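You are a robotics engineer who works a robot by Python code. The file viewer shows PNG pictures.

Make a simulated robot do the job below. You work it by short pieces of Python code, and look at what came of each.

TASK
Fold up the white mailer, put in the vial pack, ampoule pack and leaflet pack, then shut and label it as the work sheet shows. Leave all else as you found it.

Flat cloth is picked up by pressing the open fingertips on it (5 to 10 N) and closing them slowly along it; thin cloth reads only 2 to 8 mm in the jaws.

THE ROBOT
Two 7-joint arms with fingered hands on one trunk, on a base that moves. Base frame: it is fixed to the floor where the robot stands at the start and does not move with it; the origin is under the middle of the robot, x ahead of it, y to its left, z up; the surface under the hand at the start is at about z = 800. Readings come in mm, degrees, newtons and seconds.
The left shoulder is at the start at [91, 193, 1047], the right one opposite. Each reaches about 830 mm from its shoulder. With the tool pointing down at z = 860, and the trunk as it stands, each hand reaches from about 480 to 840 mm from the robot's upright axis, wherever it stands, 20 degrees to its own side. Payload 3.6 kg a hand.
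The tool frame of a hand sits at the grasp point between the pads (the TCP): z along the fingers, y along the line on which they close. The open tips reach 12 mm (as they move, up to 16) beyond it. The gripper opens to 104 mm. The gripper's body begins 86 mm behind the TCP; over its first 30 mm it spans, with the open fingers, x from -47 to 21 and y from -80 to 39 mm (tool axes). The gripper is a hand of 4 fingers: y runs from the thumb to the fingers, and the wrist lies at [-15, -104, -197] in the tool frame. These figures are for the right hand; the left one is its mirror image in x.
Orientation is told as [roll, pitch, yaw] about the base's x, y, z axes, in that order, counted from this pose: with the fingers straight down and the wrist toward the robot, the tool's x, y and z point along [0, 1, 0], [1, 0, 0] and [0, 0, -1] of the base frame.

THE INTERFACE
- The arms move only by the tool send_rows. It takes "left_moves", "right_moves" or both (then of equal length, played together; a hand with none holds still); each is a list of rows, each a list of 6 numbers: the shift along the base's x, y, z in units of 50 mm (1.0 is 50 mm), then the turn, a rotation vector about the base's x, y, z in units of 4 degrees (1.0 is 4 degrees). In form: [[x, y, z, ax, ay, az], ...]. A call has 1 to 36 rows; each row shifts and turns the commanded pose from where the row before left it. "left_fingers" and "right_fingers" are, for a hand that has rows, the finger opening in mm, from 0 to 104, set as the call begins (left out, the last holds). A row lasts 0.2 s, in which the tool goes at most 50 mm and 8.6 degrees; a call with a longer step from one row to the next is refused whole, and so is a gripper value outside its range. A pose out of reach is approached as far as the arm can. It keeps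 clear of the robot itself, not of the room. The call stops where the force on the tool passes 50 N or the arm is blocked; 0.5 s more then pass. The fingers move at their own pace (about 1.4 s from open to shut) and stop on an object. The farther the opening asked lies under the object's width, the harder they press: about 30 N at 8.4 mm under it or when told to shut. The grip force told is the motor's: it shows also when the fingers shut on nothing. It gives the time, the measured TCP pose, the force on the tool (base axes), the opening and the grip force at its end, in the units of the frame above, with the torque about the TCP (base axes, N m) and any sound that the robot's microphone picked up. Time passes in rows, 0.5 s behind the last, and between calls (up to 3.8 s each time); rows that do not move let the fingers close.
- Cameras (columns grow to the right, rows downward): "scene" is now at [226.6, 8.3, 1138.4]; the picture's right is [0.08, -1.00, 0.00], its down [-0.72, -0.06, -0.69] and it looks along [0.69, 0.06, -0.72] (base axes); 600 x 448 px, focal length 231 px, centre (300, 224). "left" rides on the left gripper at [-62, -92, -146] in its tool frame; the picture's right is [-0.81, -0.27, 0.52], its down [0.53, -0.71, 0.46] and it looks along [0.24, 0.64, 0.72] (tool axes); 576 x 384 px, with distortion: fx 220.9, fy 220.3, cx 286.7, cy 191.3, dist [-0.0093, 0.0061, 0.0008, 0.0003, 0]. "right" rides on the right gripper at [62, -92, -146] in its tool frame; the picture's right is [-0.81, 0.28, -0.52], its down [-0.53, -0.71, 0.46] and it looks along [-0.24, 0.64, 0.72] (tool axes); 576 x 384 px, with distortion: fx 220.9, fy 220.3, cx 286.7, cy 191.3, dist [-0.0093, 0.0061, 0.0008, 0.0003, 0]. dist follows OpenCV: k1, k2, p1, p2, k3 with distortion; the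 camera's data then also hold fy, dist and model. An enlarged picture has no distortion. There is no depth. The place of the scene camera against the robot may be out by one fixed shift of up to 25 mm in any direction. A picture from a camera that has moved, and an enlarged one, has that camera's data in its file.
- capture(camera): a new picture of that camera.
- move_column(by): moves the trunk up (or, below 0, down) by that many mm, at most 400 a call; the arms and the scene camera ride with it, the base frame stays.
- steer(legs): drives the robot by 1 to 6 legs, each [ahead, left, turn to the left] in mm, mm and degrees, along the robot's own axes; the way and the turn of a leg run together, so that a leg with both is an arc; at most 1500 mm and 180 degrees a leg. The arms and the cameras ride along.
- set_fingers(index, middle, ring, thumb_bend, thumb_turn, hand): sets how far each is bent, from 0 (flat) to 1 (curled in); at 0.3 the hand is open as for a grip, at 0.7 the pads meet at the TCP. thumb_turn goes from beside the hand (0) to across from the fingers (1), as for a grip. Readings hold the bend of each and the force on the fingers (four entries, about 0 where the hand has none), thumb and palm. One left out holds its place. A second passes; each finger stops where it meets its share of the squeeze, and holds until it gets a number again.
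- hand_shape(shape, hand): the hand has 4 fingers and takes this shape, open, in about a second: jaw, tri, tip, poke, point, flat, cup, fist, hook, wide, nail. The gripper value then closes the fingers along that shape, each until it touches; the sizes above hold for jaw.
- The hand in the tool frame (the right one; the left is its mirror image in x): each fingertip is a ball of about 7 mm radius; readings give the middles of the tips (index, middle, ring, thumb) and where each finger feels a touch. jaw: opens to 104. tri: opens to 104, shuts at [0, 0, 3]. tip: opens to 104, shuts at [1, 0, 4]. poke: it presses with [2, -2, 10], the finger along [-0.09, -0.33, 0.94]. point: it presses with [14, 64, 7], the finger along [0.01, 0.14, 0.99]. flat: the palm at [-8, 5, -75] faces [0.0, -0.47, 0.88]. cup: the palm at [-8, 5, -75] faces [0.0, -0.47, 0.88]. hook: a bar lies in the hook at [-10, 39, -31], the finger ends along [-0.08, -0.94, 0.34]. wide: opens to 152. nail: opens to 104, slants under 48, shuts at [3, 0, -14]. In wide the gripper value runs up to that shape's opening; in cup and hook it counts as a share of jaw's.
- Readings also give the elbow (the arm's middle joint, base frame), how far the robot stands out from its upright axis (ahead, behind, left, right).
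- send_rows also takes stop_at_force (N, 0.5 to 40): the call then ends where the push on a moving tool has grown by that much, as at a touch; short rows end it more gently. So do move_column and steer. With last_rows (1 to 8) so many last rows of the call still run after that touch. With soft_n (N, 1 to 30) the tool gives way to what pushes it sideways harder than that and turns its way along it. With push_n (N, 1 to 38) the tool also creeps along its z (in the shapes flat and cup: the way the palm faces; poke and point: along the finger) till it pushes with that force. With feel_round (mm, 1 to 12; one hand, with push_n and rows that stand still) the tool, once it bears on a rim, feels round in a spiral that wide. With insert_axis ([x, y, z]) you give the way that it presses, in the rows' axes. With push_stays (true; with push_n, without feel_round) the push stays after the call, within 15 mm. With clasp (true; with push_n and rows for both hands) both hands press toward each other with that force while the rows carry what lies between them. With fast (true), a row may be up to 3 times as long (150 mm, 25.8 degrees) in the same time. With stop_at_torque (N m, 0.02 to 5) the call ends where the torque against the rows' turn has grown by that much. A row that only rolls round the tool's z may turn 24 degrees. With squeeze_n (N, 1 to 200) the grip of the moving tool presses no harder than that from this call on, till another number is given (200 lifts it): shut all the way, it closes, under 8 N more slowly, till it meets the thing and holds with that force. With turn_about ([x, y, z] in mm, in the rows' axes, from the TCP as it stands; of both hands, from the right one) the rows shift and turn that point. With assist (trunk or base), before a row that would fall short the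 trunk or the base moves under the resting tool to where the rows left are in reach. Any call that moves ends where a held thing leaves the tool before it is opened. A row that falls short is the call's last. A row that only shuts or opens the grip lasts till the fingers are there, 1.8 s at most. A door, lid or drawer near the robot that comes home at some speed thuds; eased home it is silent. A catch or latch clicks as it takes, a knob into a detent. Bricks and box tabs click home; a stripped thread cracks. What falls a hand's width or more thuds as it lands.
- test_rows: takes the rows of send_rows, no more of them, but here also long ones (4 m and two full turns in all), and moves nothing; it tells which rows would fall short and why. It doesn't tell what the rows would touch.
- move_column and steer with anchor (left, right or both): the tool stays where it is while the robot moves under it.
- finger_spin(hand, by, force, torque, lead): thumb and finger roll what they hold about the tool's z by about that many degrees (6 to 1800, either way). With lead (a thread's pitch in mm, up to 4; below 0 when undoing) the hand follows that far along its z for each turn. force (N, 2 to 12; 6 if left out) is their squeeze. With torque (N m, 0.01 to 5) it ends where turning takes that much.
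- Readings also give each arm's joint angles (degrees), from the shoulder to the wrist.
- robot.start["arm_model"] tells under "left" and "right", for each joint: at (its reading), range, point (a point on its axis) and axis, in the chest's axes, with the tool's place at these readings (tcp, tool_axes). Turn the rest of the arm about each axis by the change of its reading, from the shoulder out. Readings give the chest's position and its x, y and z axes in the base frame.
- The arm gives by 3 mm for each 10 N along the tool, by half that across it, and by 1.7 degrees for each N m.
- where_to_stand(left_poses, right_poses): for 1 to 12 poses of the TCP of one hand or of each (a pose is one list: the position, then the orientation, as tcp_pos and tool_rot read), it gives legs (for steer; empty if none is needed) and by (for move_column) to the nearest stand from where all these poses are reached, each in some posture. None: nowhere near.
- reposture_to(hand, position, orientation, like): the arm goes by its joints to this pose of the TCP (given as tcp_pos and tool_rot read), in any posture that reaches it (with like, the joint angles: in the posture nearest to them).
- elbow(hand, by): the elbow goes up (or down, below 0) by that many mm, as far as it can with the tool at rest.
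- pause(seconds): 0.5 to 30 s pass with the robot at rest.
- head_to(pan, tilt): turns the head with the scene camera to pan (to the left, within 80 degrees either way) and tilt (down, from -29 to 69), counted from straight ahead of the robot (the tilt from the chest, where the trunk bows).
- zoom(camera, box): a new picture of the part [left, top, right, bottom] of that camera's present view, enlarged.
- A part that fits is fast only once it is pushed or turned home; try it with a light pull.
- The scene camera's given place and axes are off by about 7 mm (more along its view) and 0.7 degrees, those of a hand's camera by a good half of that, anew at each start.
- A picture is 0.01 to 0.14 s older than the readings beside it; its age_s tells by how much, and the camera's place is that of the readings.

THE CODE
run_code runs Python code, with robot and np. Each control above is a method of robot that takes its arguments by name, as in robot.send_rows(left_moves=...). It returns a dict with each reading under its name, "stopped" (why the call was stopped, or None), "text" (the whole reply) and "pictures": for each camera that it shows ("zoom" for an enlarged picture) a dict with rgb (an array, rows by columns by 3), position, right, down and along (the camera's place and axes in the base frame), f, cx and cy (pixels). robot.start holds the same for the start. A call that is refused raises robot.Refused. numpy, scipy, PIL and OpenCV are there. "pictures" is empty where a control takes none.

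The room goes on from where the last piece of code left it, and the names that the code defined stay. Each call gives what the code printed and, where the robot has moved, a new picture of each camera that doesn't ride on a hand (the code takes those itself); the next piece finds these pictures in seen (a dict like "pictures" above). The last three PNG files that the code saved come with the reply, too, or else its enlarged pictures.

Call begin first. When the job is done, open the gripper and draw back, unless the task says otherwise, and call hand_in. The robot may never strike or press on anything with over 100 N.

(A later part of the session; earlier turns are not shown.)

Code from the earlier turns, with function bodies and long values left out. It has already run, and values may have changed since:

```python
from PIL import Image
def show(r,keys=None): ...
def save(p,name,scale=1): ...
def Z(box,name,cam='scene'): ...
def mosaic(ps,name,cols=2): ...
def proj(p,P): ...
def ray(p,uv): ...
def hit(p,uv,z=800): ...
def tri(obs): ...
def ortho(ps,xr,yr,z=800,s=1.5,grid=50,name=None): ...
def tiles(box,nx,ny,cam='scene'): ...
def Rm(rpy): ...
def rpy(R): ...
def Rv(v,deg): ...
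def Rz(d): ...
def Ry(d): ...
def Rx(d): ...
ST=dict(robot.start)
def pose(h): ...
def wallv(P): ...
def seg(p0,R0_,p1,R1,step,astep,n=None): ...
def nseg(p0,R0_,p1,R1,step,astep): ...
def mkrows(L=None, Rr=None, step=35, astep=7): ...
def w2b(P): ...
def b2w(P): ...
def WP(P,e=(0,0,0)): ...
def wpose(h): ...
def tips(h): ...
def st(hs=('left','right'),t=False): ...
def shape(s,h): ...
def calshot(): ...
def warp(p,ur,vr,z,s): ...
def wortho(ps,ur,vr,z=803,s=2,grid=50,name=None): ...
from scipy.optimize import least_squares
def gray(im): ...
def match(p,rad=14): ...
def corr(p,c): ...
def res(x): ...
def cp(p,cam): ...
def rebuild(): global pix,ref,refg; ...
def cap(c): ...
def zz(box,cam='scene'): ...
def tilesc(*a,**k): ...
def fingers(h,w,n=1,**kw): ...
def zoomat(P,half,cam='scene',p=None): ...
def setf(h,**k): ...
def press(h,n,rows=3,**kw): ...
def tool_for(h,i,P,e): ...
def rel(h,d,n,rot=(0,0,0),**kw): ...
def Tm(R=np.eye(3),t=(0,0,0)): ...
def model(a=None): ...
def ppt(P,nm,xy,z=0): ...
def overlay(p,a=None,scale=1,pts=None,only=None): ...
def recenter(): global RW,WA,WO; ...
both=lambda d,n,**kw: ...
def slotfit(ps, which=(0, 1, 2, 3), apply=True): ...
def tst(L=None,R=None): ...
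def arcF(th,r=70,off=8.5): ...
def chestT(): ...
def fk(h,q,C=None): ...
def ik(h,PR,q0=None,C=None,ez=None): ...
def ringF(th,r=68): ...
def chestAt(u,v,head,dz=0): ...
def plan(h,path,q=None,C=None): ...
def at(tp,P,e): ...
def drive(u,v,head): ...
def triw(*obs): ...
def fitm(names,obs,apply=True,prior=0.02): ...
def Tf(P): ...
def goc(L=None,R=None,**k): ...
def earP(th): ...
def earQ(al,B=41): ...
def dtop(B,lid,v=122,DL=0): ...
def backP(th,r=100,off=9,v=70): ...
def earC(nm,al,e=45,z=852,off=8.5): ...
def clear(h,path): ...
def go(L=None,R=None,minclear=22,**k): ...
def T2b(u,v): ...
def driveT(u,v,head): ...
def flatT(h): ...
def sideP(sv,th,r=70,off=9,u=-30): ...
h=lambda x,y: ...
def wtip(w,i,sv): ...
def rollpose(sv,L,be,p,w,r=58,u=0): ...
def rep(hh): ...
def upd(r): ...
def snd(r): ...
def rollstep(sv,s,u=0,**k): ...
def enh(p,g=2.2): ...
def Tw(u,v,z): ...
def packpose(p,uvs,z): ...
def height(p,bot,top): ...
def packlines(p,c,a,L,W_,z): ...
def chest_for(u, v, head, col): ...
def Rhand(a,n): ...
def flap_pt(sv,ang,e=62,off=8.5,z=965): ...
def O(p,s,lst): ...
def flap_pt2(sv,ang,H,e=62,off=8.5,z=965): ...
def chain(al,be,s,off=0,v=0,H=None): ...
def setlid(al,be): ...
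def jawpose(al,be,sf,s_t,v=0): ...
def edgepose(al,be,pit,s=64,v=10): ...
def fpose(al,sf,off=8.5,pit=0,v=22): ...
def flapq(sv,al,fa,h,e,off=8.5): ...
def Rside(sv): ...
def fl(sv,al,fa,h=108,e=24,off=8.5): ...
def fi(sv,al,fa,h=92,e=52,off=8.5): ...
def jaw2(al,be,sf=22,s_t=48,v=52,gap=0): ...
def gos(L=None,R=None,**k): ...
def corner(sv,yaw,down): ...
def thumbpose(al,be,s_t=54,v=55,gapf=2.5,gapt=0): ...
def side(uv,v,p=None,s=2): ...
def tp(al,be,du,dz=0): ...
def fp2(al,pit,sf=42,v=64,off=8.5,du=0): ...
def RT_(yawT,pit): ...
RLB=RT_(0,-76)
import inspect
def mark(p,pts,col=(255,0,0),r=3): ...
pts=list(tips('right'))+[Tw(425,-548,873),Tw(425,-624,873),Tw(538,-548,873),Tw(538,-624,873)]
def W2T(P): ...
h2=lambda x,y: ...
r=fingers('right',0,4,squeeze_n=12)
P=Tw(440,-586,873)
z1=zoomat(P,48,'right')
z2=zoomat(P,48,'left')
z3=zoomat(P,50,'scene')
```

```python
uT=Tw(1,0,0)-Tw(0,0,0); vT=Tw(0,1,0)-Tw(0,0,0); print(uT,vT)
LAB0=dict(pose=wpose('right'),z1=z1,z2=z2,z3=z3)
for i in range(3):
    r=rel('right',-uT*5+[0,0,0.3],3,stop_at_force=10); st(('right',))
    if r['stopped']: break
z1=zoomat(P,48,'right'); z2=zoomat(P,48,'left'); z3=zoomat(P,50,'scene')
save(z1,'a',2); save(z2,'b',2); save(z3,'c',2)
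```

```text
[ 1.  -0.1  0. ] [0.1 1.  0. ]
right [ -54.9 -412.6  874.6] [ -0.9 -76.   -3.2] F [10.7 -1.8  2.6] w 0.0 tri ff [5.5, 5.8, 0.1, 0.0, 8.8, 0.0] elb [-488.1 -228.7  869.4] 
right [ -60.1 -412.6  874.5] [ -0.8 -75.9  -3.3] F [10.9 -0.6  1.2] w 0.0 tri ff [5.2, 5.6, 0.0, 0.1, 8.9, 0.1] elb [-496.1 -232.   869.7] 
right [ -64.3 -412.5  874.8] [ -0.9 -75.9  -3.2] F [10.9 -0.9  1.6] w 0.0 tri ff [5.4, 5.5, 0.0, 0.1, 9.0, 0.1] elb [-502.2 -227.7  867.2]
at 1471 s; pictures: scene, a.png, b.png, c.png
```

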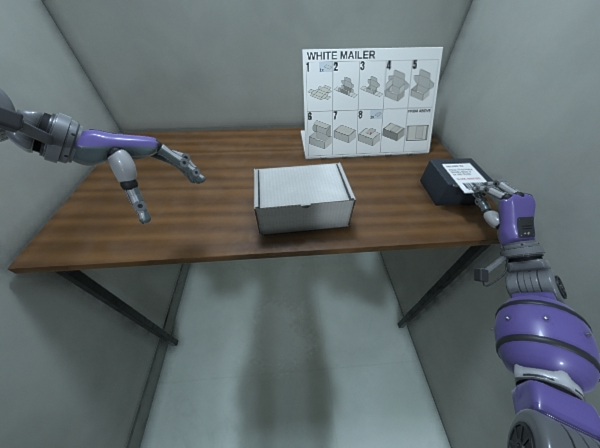

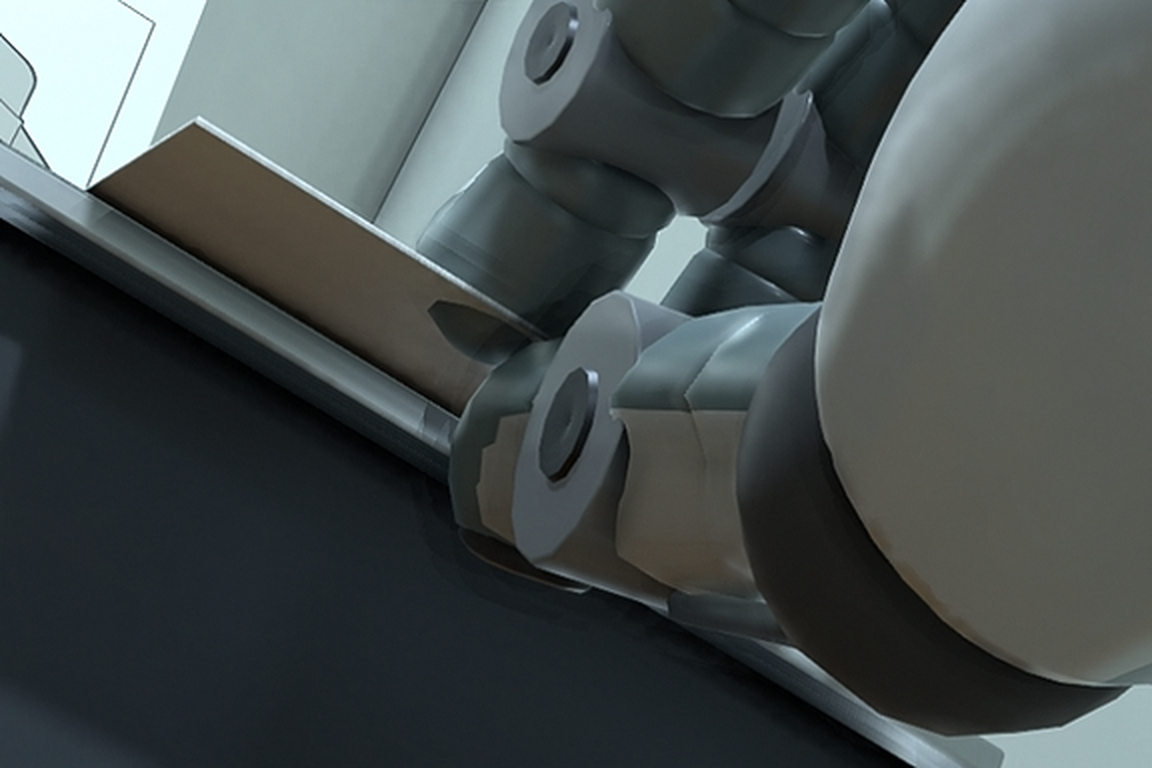

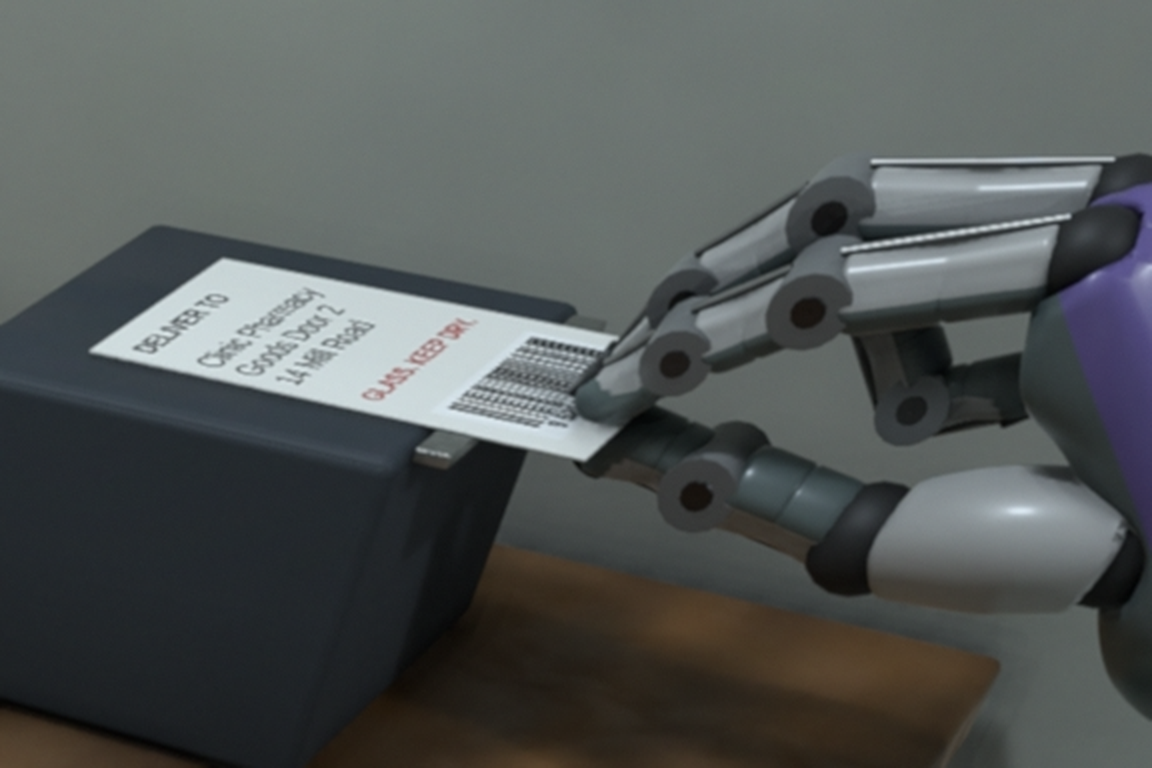

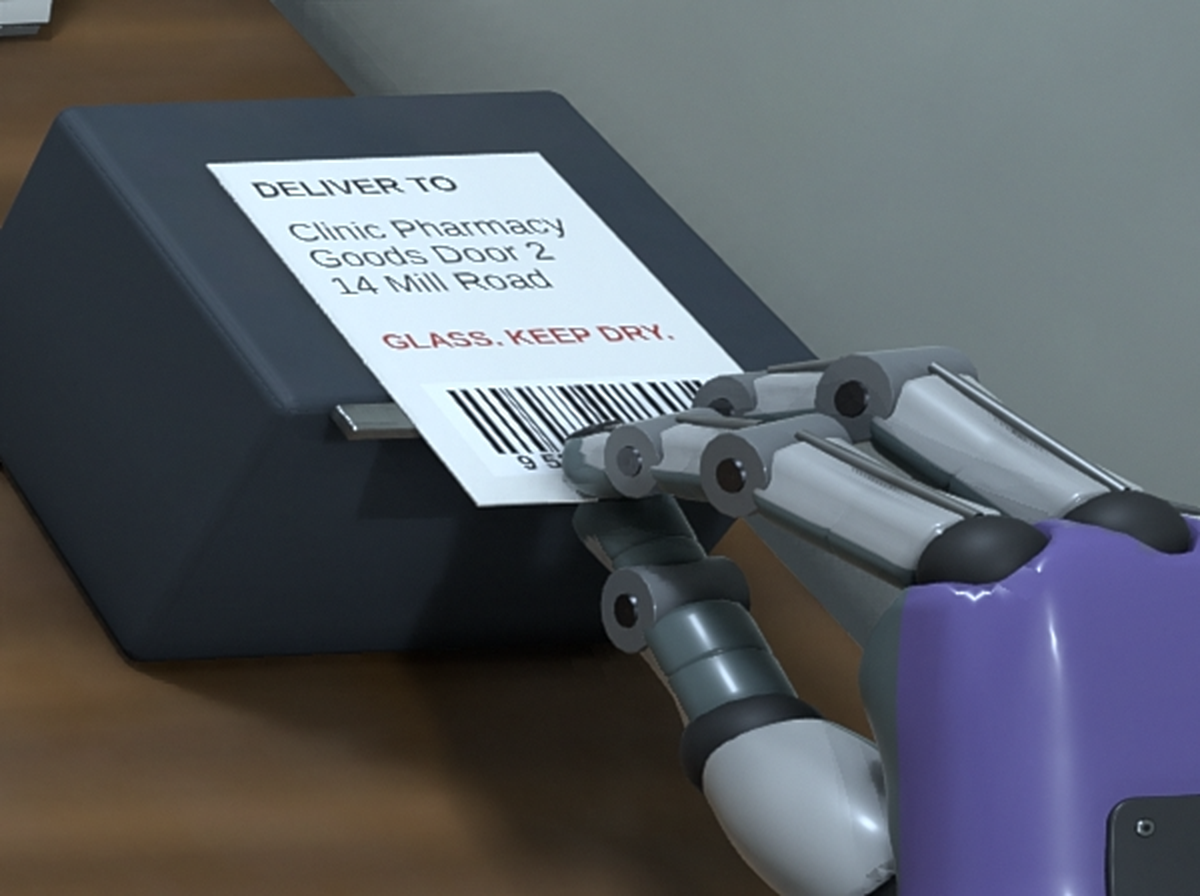

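```python
fingers('right',24,3); st(('right',))
goc(R=(Tw(439,-585.5,872.5),RLB),step=4); st(('right',),True)
r=fingers('right',0,4,squeeze_n=20); st(('right',),True); print(W2T(wpose('right')[0]))
for i in range(3):
    r=rel('right',[0,0,2],2,stop_at_force=8); st(('right',)); print(ST['right_torque'])
    if r['stopped']: break
z1=zoomat(P,48,'right'); z2=zoomat(P,48,'left'); z3=zoomat(P,50,'scene')
save(z1,'a',2); save(z2,'b',2); save(z3,'c',2)
```

```text
right [ -63.7 -412.3  875.2] [ -0.7 -76.   -3.4] F [ 0.1 -0.7  0.1] w 24.4 tri ff [0.1, 0.0, 0.0, 0.0, 0.0, 0.0] elb [-499.5 -228.9  867.2] 
right [ -52.7 -411.9  873.3] [  0.5 -76.1  -4.4] F [ 0.1 -0.4  0.1] w 24.3 tri ff [0.0, 0.1, 0.0, 0.1, 0.0, 0.1] elb [-488.  -230.2  871.1] 
  tips [[-43.2, -404.3, 890.9], [-46.3, -421.7, 890.6], [-109.6, -432.6, 879.9], [-54.2, -411.7, 852.7]] J [47.5, 19.6, 25.2, 60.8, -39.6, 44.1, 55.1]
right [ -51.1 -412.7  873.4] [  0.3 -76.5  -4.3] F [0.9 1.5 2.7] w 0.8 tri ff [10.4, 8.1, 0.0, 0.1, 15.5, 0.0] elb [-488.2 -232.7  871.7] 
  tips [[-45.3, -405.6, 878.8], [-47.3, -422.9, 879.5], [-114.3, -433.5, 881.9], [-50.1, -412.9, 869.7]] J [47.6, 19.6, 25.2, 60.6, -39.5, 44.4, 55.0]
[ 440.  -584.9]
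right [ -51.  -412.7  873.7] [  0.4 -76.3  -4.2] F [-0.1  1.1  1.5] w 0.7 tri ff [10.1, 7.7, 0.0, 0.0, 16.2, 0.0] elb [-488.2 -232.7  871.7] 
[0.0, -0.08, 0.04]
right [ -52.3 -411.7  876.6] [  0.5 -76.3  -4.3] F [-0.4 -0.2  0. ] w 0.9 tri ff [9.2, 7.8, 0.0, 0.0, 16.4, 0.1] elb [-488.5 -233.5  869.9] 
[0.01, -0.05, -0.03]
right [ -53.1 -412.6  878.8] [  0.5 -76.3  -4.4] F [ 0.6 -0.3  0.1] w 0.9 tri ff [9.0, 7.6, 0.0, 0.1, 16.2, 0.1] elb [-489.2 -232.8  871.9] 
[-0.01, -0.04, 0.0]
at 1479 s; pictures: scene, a.png, b.png, c.png
```

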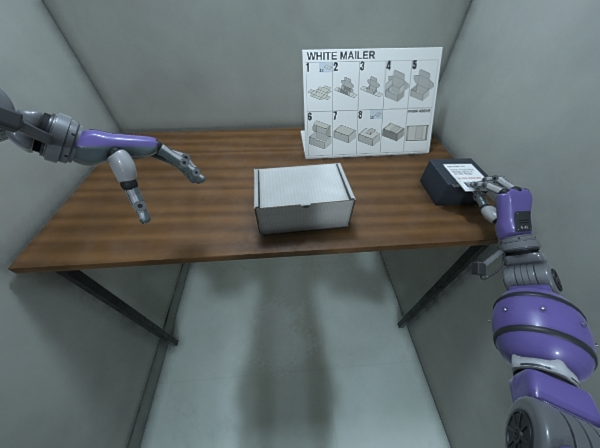

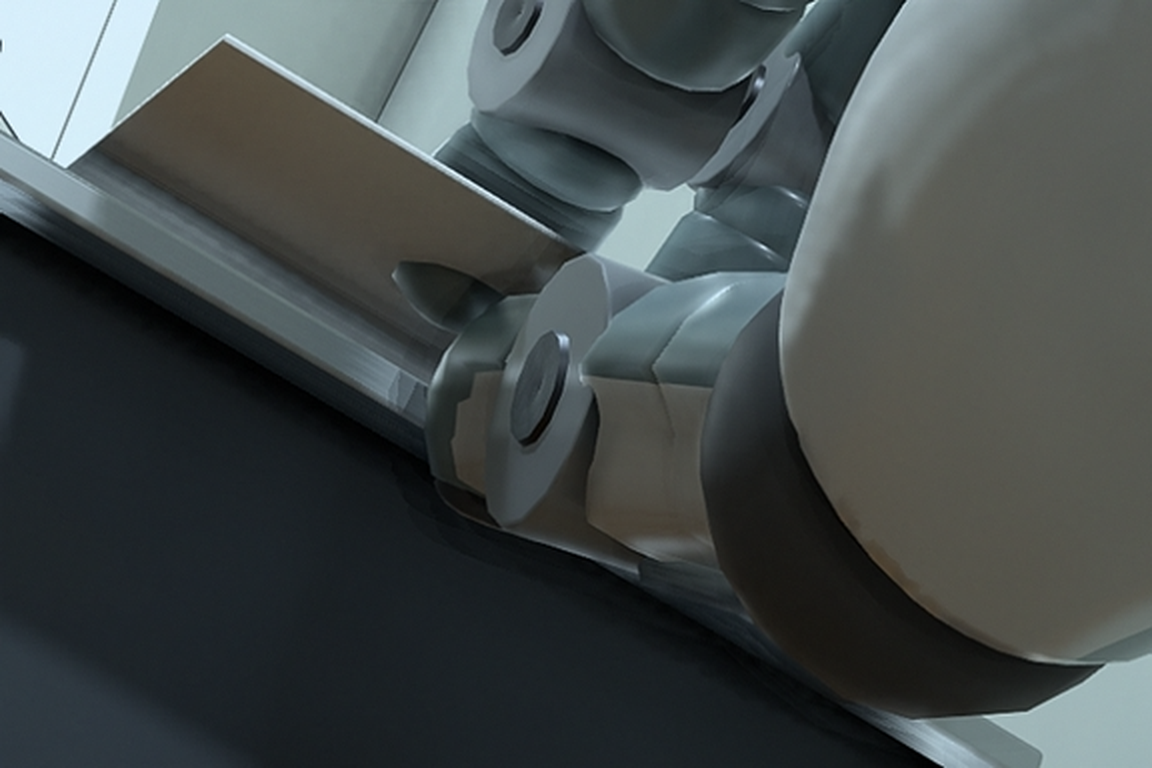

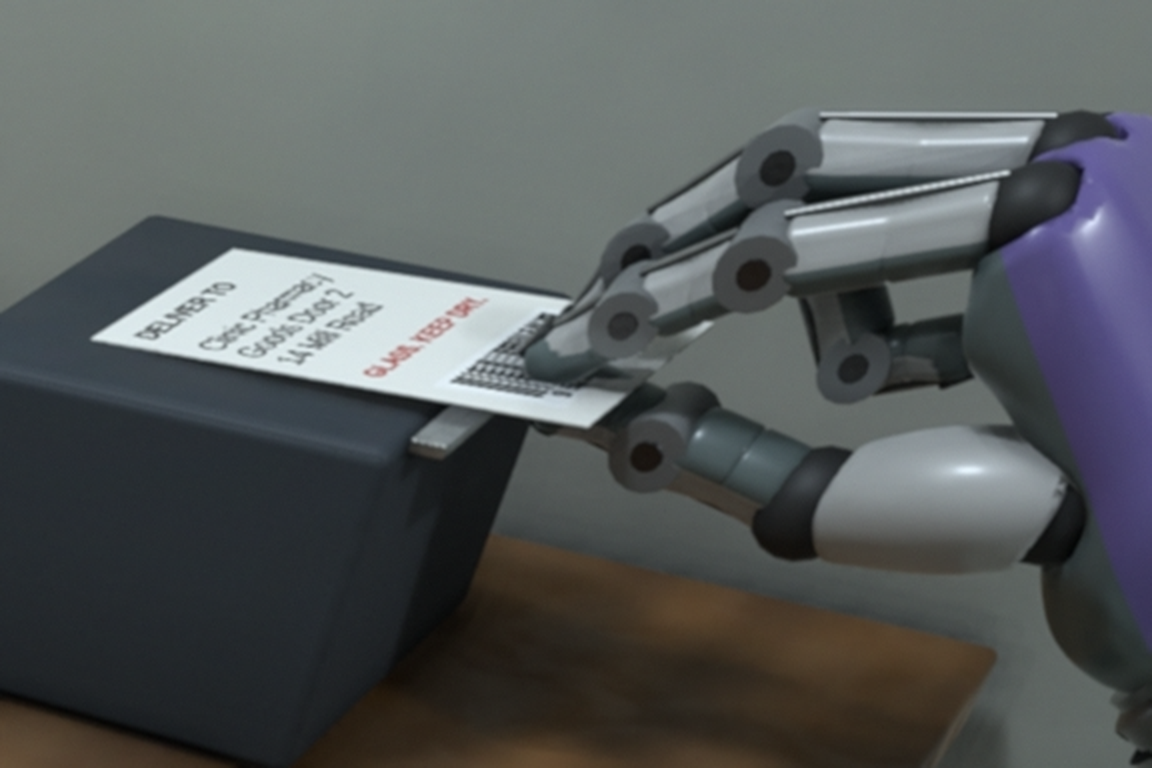

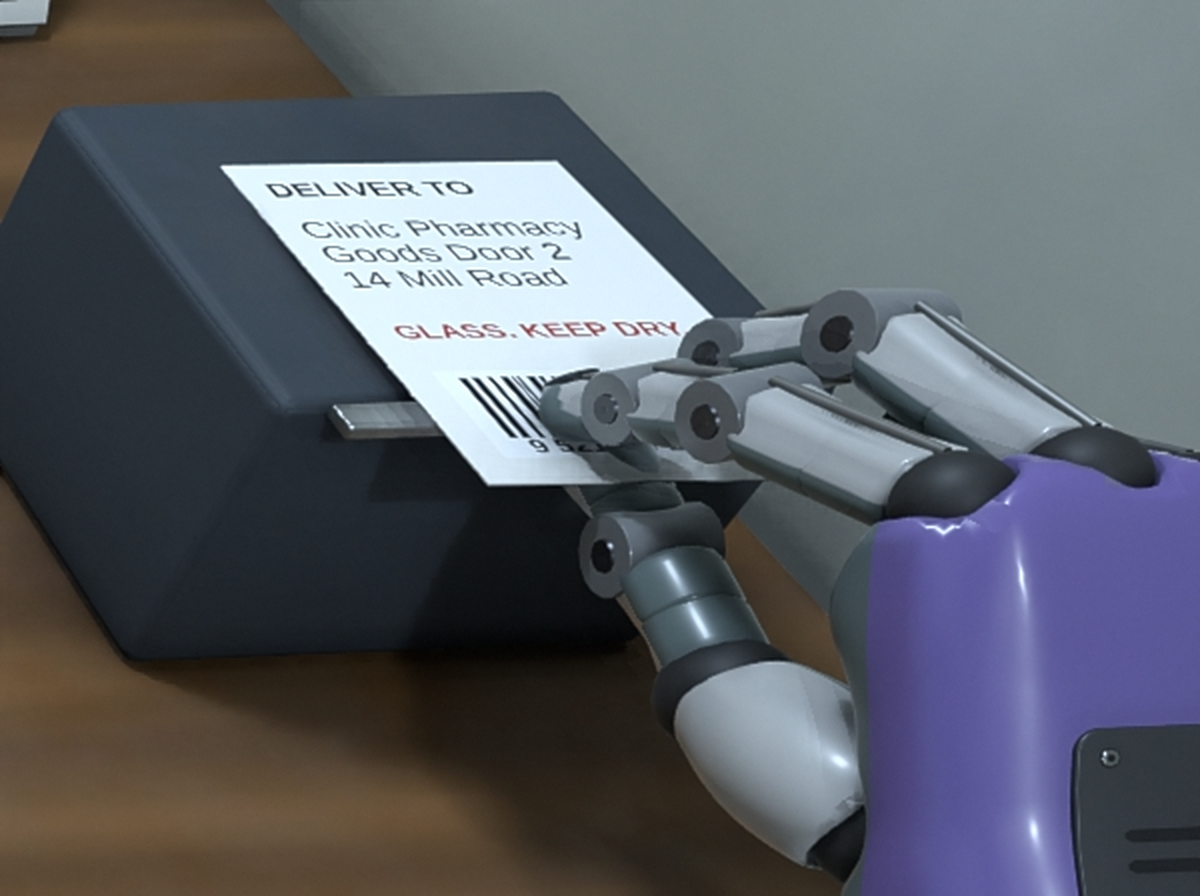

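```python
for i in range(3):
    r=rel('right',np.array([0,0,12.])-uT*2,4,stop_at_force=5); st(('right',))
    if r['stopped']: break
P=wpose('right')[0]+uT*30+[0,0,-10]
z1=zoomat(P,100,'right'); z2=zoomat(P,48,'left'); z3=zoomat(P,50,'scene')
save(z1,'a',2); save(z2,'b',2); save(z3,'c',2)
```

```text
right [ -55.3 -411.4  891. ] [  0.5 -76.2  -4.3] F [ 0.4  0.6 -0.5] w 0.9 tri ff [8.7, 7.6, 0.1, 0.1, 16.2, 0.0] elb [-497.9 -231.9  868.8] 
right [ -57.4 -410.8  902.5] [  0.5 -76.2  -4.3] F [0.9 0.1 0.3] w 0.2 tri ff [8.8, 7.6, 0.0, 0.0, 16.3, 0.0] elb [-500.1 -236.8  868. ] 
right [ -59.1 -411.7  913.3] [  0.5 -76.2  -4.4] F [-0.3 -0.   0.1] w 0.2 tri ff [8.7, 7.8, 0.0, 0.0, 16.5, 0.1] elb [-507.7 -239.5  869.1]
at 1483 s; pictures: scene, a.png, b.png, c.png
```

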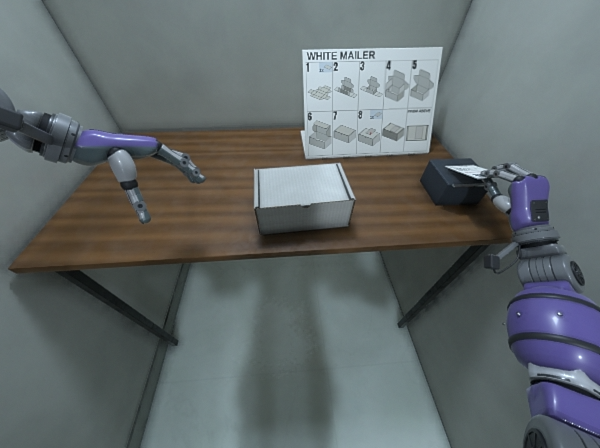

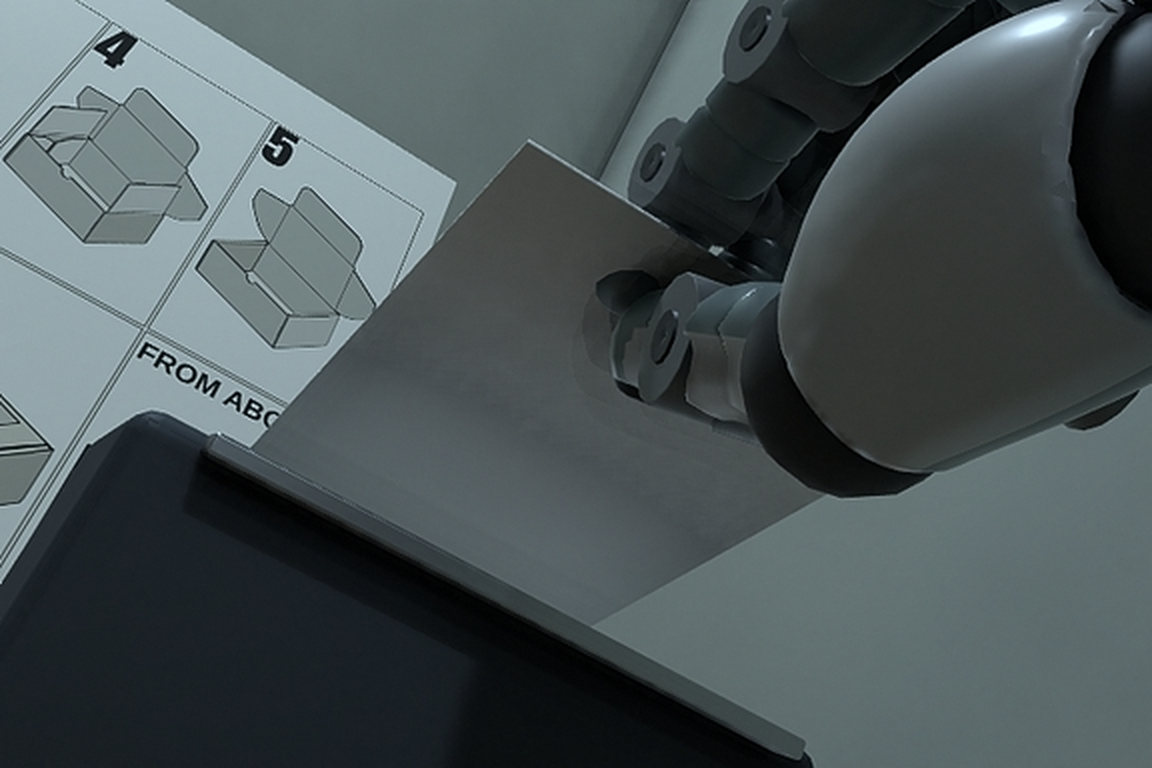

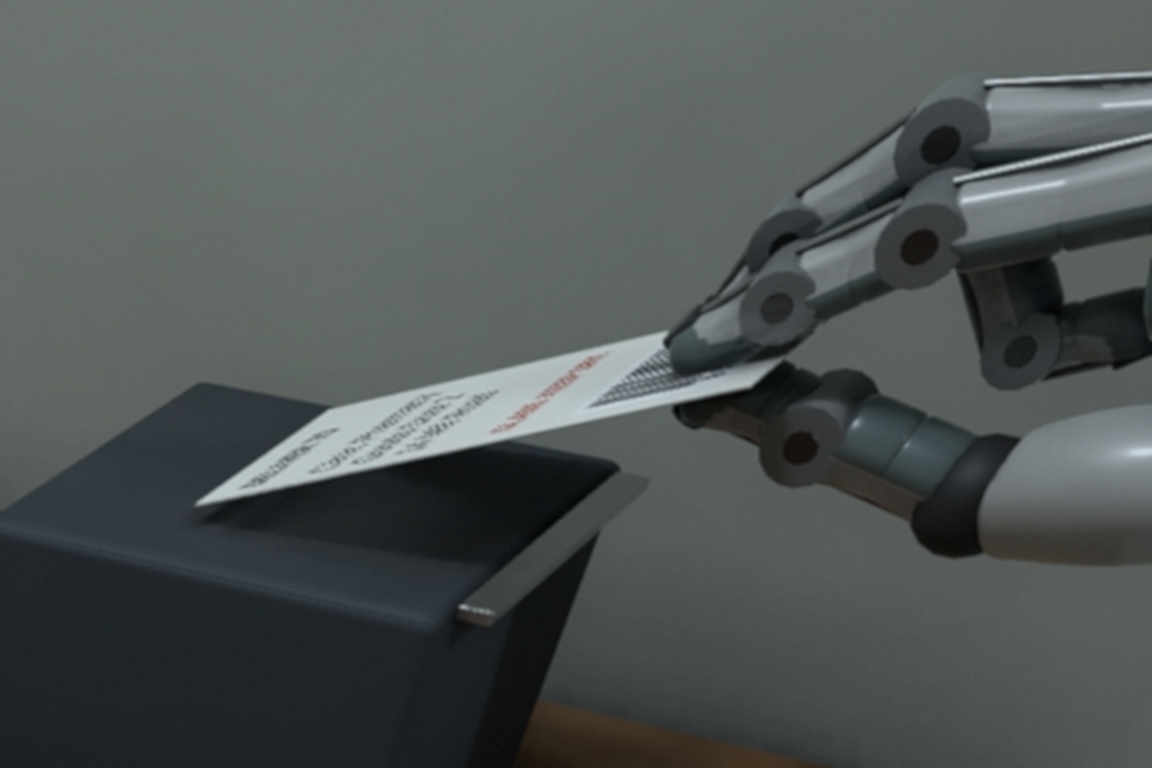

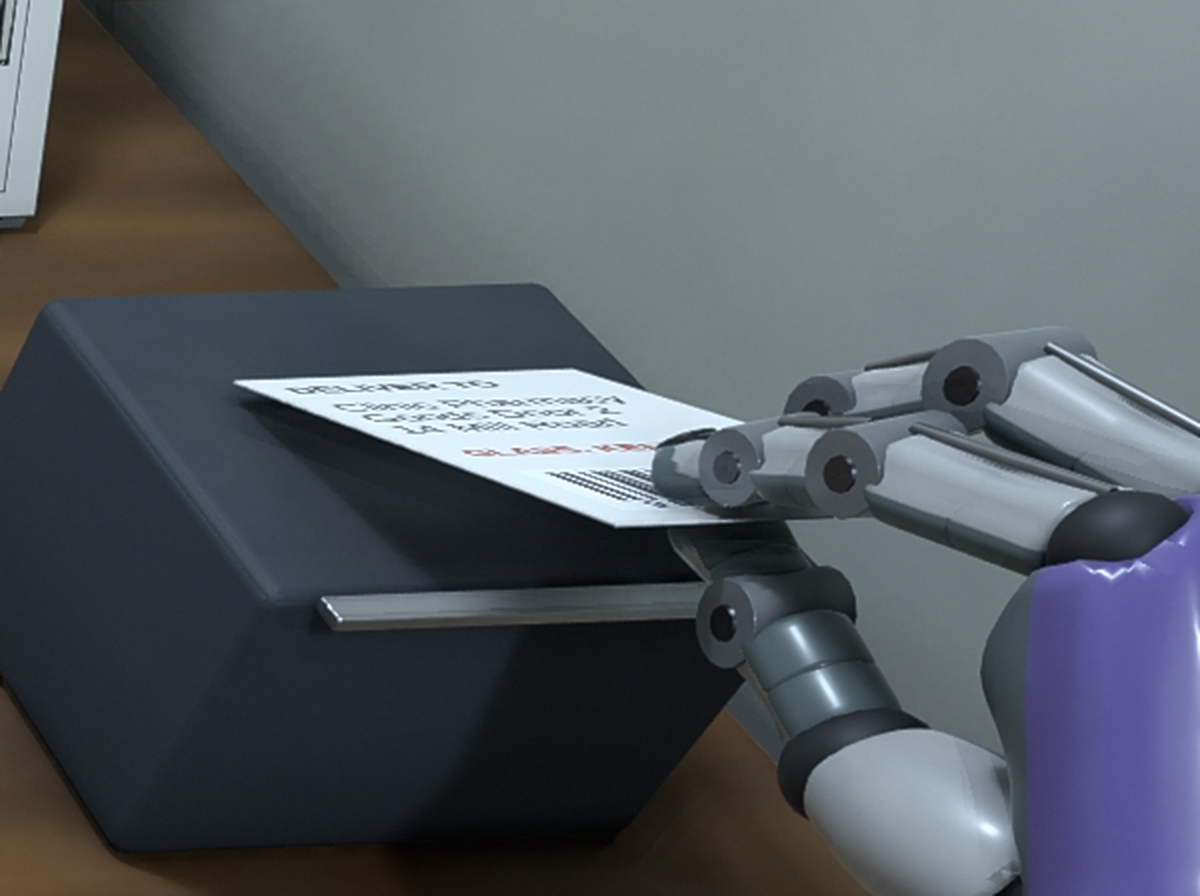

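```python
r=go(R=(Tw(420,-570,960),RLB),step=8); st(('right',),True)
path=[(Tw(400,-480,970),RT_(0,-76)),(Tw(390,-380,975),RT_(2,-76)),(Tw(390,-280,975),RT_(3.8,-76)),(np.array([-55,-20.6,975]),RT_(3.8,-76)),(np.array([-45,-20.6,925]),RT_(3.8,-76))]
print(plan('right',path))
```

```text
right [ -68.8 -396.3  961.2] [  0.4 -76.2  -4.4] F [-0.6 -1.   0.3] w 0.1 tri ff [8.4, 7.5, 0.1, 0.0, 16.1, 0.0] elb [-534.9 -251.5  871.9] 
  tips [[-62.4, -388.0, 966.1], [-64.8, -404.3, 967.2], [-134.6, -417.3, 972.9], [-68.2, -397.2, 958.3]] J [38.5, 25.8, 19.8, 85.9, -40.5, 25.1, 69.5]
r [ 30  21  14 104 -44  12  69] err 0.0 elb [-570. -220.  852.] wr [-301. -306.  916.] wall -427
r [ 27  15   3 115 -48   2  65] err 0.0 elb [-581. -185.  839.] wr [-304. -213.  921.] wall -393
r [ 27   6  -8 118 -54  -3  59] err 0.0 elb [-572. -129.  829.] wr [-297. -120.  921.] wall -336
r [ 30 -10 -12 112 -62   0  51] err 0.0 elb [-548.  -41.  835.] wr [-272.  -36.  921.] wall -247
r [ 28 -21  -2 102 -58  17  40] err 0.0 elb [-547.    8.  849.] wr [-262.  -36.  871.] wall -199
None
at 1485 s; pictures: scene
```

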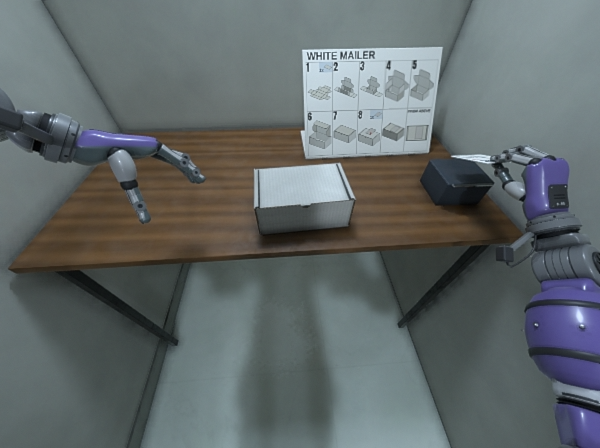

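```python
print([ (j['range']) for j in robot.start['arm_model']['right']['joints']] if 'joints' in robot.start['arm_model']['right'] else robot.start['arm_model']['right'].keys())
r=go(R=[(Tw(430,-480,960),RT_(0,-76)),(Tw(430,-380,960),RT_(2,-76))],step=12); st(('right',),True)
```

```text
dict_keys(['at', 'range', 'point', 'axis', 'slides', 'tcp', 'tool_axes'])
right [ -47.1 -207.5  960.4] [  0.6 -75.8  -2.3] F [0.1 0.1 0.3] w 0.1 tri ff [8.4, 8.0, 0.0, 0.1, 16.6, 0.0] elb [-542.5 -171.7  837. ] 
  tips [[-41.1, -198.9, 965.3], [-42.8, -215.3, 966.3], [-112.0, -231.0, 972.5], [-46.6, -208.3, 957.5]] J [34.0, 11.9, 3.3, 105.3, -47.2, 6.5, 61.9]
at 1489 s; pictures: scene
```

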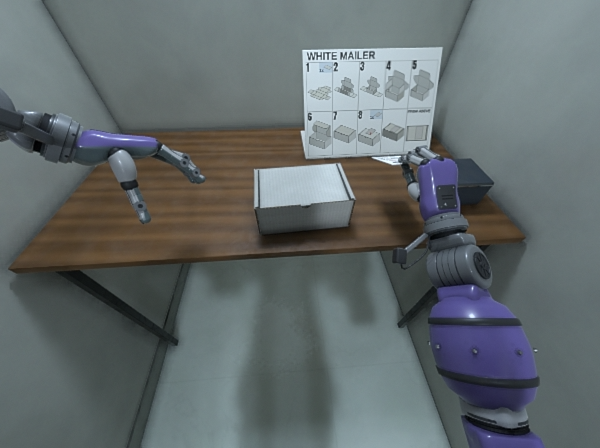

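```python
print(robot.start['arm_model']['right']['range'])
tgt=(np.array([-45,-20.6,922]),RT_(3.8,-76))
for q in ([30,20,-20,100,-40,0,40],[40,40,-40,100,-10,-10,40],[30,10,-30,100,-30,20,30],[40,30,-40,100,0,20,30]):
    plan('right',[tgt],q=np.array(q,float))
rows=mkrows(None,[WP(np.array([-55,-20.6,960]),RT_(3.8,-76)),WP(*tgt)],15,7)
print(robot.test_rows(**rows)['text'])
```

```text
[[-66.0, 170.0], [-23.0, 147.0], [-147.0, 147.0], [2.0, 144.0], [-164.0, 164.0], [-115.0, 115.0], [-172.0, 172.0]]
r [ 29 -16  -6 101 -39  13  25] err 0.0 elb [-549.  -15.  842.] wr [-262.  -36.  868.] wall -222
r [ 50  25 -52 101 -87 -46 107] err 0.1 elb [-481. -225.  873.] wr [-262.  -36.  868.] wall -426
r [ 29 -14  -7 101 -32  12  18] err 0.0 elb [-549.  -23.  839.] wr [-262.  -35.  868.] wall -229
r [ 29 -11 -10 101 -14  11   3] err 0.0 elb [-549.  -39.  836.] wr [-262.  -36.  868.] wall -245
every row is in reach
right fingertips at the last pose, as now bent (base frame): [[453.0, -92.0, 926.0], [456.0, -108.0, 928.0], [395.0, -144.0, 934.0], [450.0, -101.0, 918.0]]
at 1489 s; pictures: scene
```

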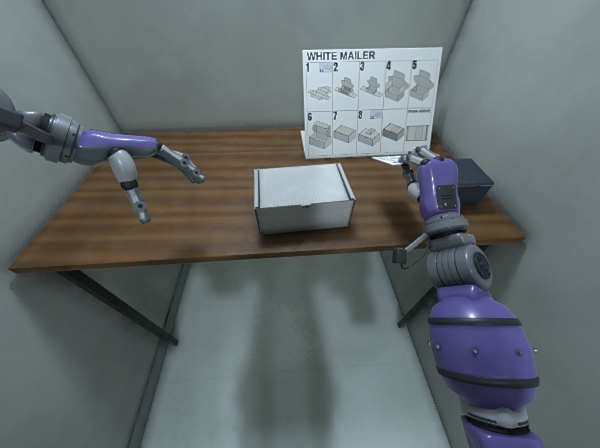

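```python
RL2=RT_(3.83,-76)
for v in (-160,-110,-60,-20.6):
    r=go(R=(np.array([-50,v,965]),RL2),step=8); st(('right',)); print(ST['right_joint angles'])
    if r['stopped']: break
```

```text
right [ -50.2 -160.   965.2] [ -1.9 -76.1   2.2] F [-0.6  0.2 -0.6] w 0.1 tri ff [8.4, 8.2, 0.0, 0.1, 16.6, 0.0] elb [-544.2 -156.   835.9] 
[32.8, 9.4, -1.4, 108.8, -48.4, 4.0, 59.5]
right [ -50.9 -109.7  965.4] [  0.6 -75.9  -0.8] F [-0.2  1.3  0.4] w 0.1 tri ff [8.9, 6.8, 0.0, 0.0, 15.7, 0.0] elb [-546.7 -112.1  830.5] 
[31.8, 1.9, -5.0, 110.5, -51.5, 2.0, 54.5]
right [-49.9 -60.6 964.9] [  0.6 -75.9  -0.8] F [-0.8  0.3  0.1] w 0.7 tri ff [9.0, 7.0, 0.0, 0.0, 16.1, 0.0] elb [-541.2  -69.4  830.9] 
[30.8, -6.3, -7.9, 110.1, -54.8, 2.5, 49.1]
right [-49.7 -20.3 964.6] [  0.6 -76.   -0.4] F [0.  0.8 0. ] w 0.3 tri ff [9.5, 7.2, 0.1, 0.0, 16.8, 0.0] elb [-548.2  -33.6  833.4] 
[29.9, -12.0, -10.4, 109.0, -46.4, 3.2, 34.7]
at 1495 s; pictures: scene
```

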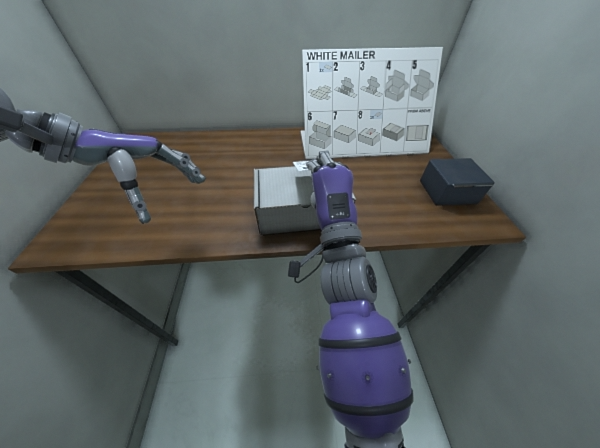

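```python
P=np.array([0,-20,935.])
z1=zoomat(P,130,'right'); z2=zoomat(P,90,'left'); z3=zoomat(P+[0,0,-20],70,'scene')
save(z1,'a',2); save(z2,'b',2); save(z3,'c',2)
```

```text
at 1495 s; pictures: a.png, b.png, c.png
```

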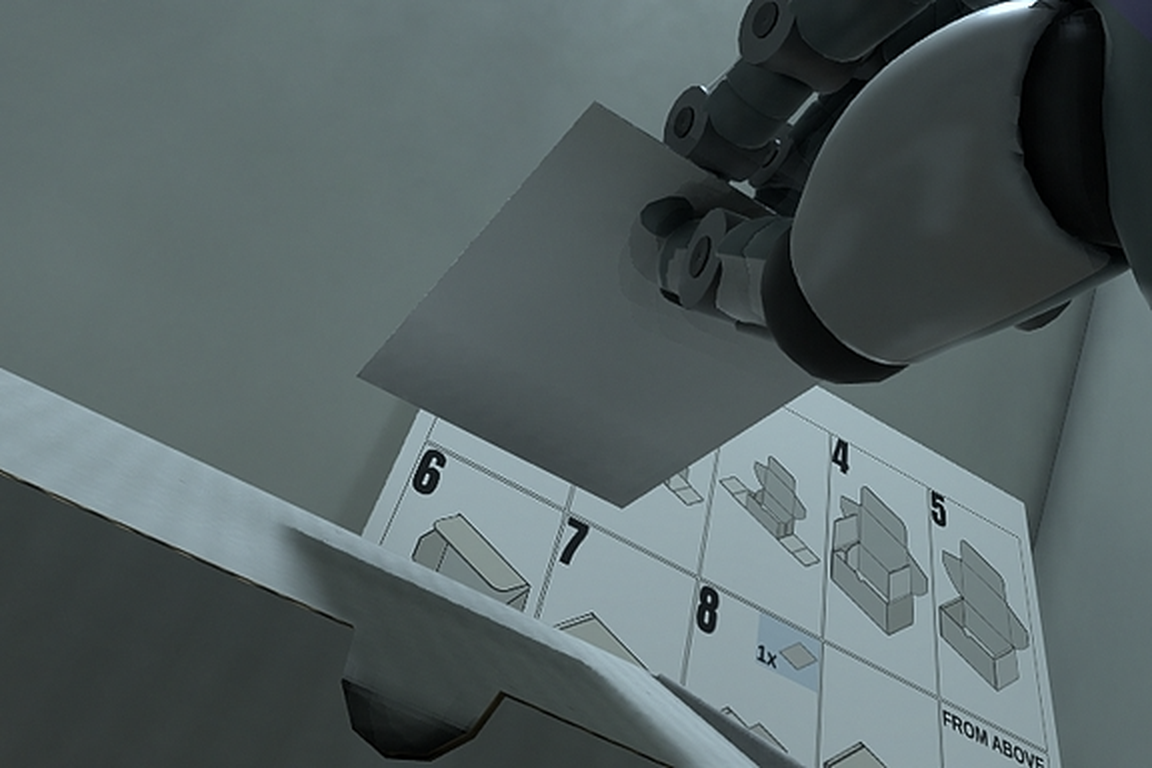

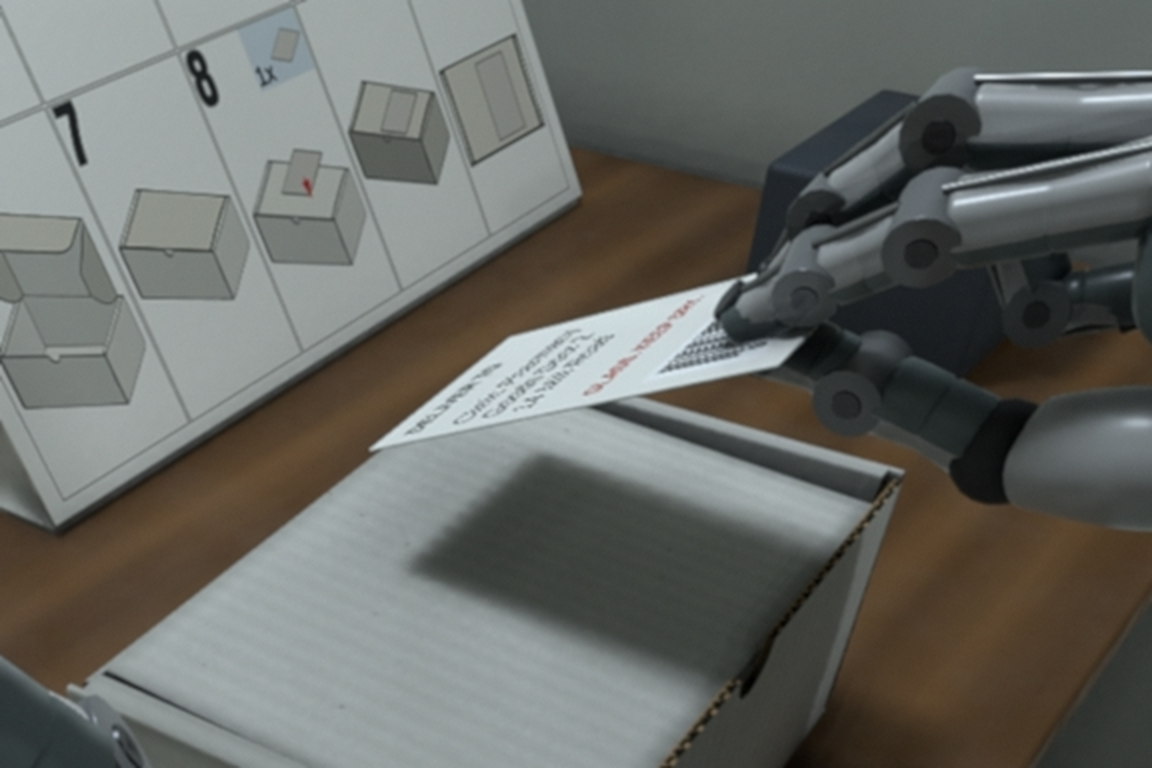

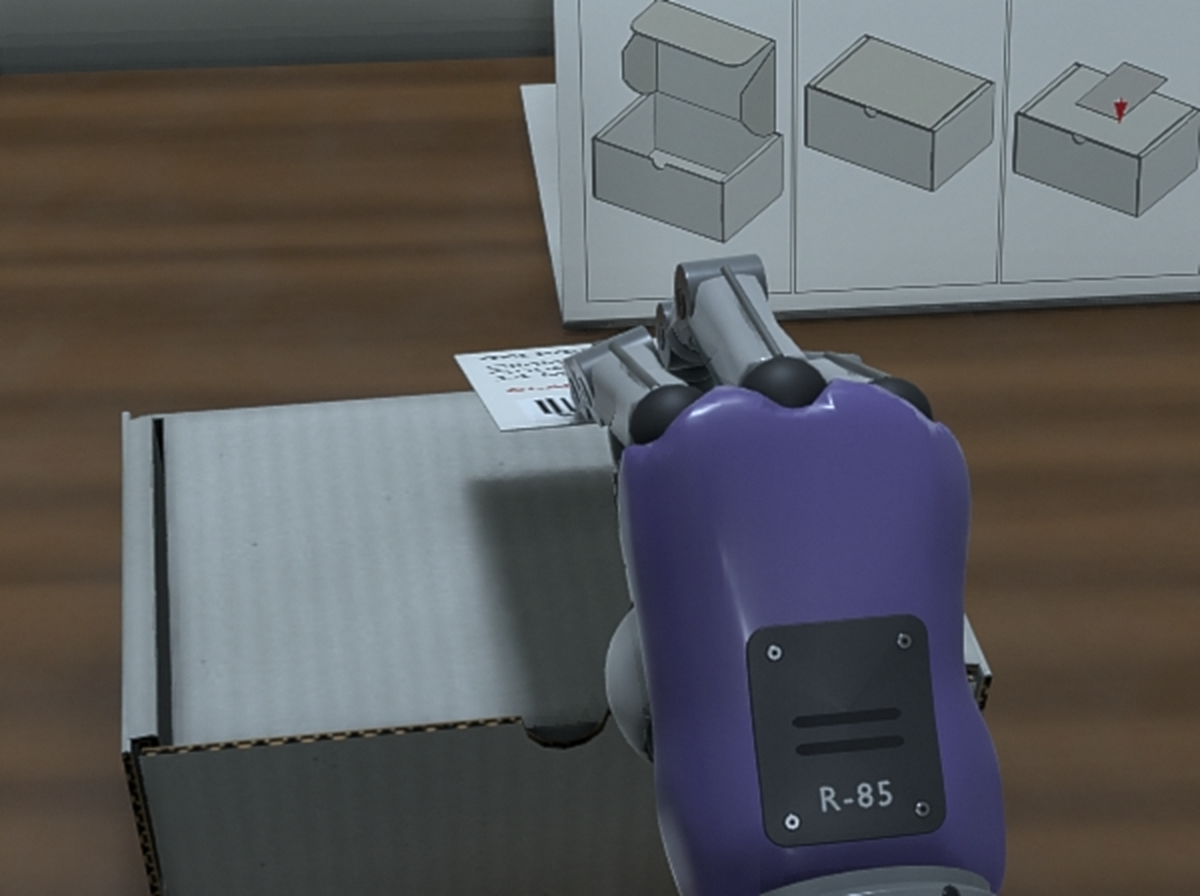

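```python
LC={'NL':(-57,38),'BL':(57,38),'BR':(57,-38),'NR':(-57,-38)}
def labpts(x):
    R=Rz(x[5])@Ry(x[4])@Rx(x[3])
    return {k:np.array(x[:3])+R@np.array([a,b,0.]) for k,(a,b) in LC.items()}
def fitlab(obs,x0=(0,-20,940,0,20,0)):
    def f(x):
        L_=labpts(x); o=[]
        for p,k,uv in obs:
            X=w2b(L_[k]); d=np.linalg.norm(X-p['position'])
            o+=list((proj(p,X)[0]-np.array(uv))*d/p['f'])
        return o
    s=least_squares(f,np.array(x0,float)); print('fit',s.x.round(1),'res',np.round(s.fun,1)); print({k:v.round(1).tolist() for k,v in labpts(s.x).items()}); return s.x
oR=[(z1,'NL',h2(595,101)),(z1,'BL',h2(357,376)),(z1,'BR',h2(623,508))]
oL=[(z2,'NL',h2(778,367)),(z2,'BL',h2(369,450)),(z2,'BR',h2(507,337))]
oS=[(z3,'NL',h2(501,431)),(z3,'BL',h2(454,354))]
xa=fitlab(oR+oL+oS); fitlab(oR); fitlab(oR+oL); fitlab(oL+oS)
print('notchL',triw((z1,h2(353,626)),(z2,h2(738,680)),(z3,h2(522,717))))
print('notchL r+l',triw((z1,h2(353,626)),(z2,h2(738,680))))
print('notchR',triw((z1,h2(503,694)),(z2,h2(778,630)),(z3,h2(607,712))))
print('FR',triw((z2,h2(904,470)),(z3,h2(992,674))))
print('BL',triw((z2,h2(68,688)),(z3,h2(123,412))))
```

```text
fit [ -8.7 -22.4 945.2  -0.9  25.2   0.6] res [ 3.  -0.4  2.  -0.8  2.  -0.6 -1.6  1.5 -0.9  1.7 -0.7  1.2 -0.6 -0.2 -1.   0.4]
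{'NL': [-60.9, 15.1, 968.9], 'BL': [42.3, 16.1, 920.5], 'BR': [43.5, -59.9, 921.5], 'NR': [-59.7, -60.9, 970.0]}
fit [ -6.5 -20.9 944.2  -1.   25.3  -0. ] res [-0.  0.  0. -0.  0. -0.]
{'NL': [-58.3, 17.1, 968.0], 'BL': [44.8, 17.0, 919.3], 'BR': [45.2, -59.0, 920.4], 'NR': [-57.8, -58.9, 969.2]}
fit [ -8.9 -21.8 945.4  -1.   25.3   0.5] res [ 2.6 -0.9  1.5 -1.   1.8 -0.9 -1.7  1.5 -0.9  2.  -0.7  1.4]
{'NL': [-61.1, 15.7, 969.2], 'BL': [42.0, 16.6, 920.4], 'BR': [43.2, -59.4, 921.6], 'NR': [-59.9, -60.3, 970.4]}
fit [ -9.4 -23.1 946.2  -0.8  24.9   0.7] res [-0.1  0.4  0.1  0.3  0.3 -0.1  0.4 -0.5 -0.3 -0.3]
{'NL': [-61.8, 14.2, 969.7], 'BL': [41.6, 15.4, 921.7], 'BR': [42.9, -60.5, 922.6], 'NR': [-60.5, -61.7, 970.6]}
notchL (array([-68.7,  11.8, 887.7]), array([2.3, 1.3, 1.2]))
notchL r+l (array([-69.2,  12.9, 888. ]), array([1.7, 1.7]))
notchR (array([-69.4, -10.1, 888.5]), array([3.1, 2.8, 0.8]))
FR (array([ -67.8, -110.8,  888.2]), array([0.4, 0.4]))
BL (array([ 72.6, 109.9, 889.8]), array([0.4, 0.4]))
at 1495 s; pictures: none, as the robot has not moved
```

```python
def hitv(p,uv,v):
    o=b2w(p['position']); d=b2w(p['position']+ray(p,uv)*100)-o; t=(v-o[1])/d[1]; return o+t*d
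tc=wpose('right')[0]
for uv in [(765,375),(815,400),(850,437),(900,437),(950,470),(985,503),(1100,528)]:
    print(uv,(hitv(z2,h2(*uv),-14)-tc).round(1))
st(('left',),True)
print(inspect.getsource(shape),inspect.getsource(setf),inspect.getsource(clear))
```

```text
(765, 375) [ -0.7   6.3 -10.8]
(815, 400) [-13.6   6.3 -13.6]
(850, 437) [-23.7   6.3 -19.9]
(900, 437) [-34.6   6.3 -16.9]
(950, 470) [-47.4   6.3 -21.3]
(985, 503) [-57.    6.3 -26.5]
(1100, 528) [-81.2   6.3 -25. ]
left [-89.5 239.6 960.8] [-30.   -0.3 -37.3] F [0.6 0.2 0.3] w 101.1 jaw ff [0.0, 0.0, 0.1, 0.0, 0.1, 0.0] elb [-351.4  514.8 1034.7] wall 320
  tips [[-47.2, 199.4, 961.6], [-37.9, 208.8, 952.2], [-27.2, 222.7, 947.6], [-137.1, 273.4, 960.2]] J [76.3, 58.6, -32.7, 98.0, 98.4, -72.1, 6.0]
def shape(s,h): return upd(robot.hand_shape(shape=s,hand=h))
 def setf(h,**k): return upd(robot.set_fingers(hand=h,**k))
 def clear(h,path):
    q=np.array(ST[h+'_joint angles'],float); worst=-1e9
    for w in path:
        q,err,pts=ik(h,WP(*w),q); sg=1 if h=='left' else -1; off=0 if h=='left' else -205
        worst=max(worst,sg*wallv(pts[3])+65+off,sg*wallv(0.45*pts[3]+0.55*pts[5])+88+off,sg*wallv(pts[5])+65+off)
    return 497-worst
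at 1495 s; pictures: none, as the robot has not moved
```

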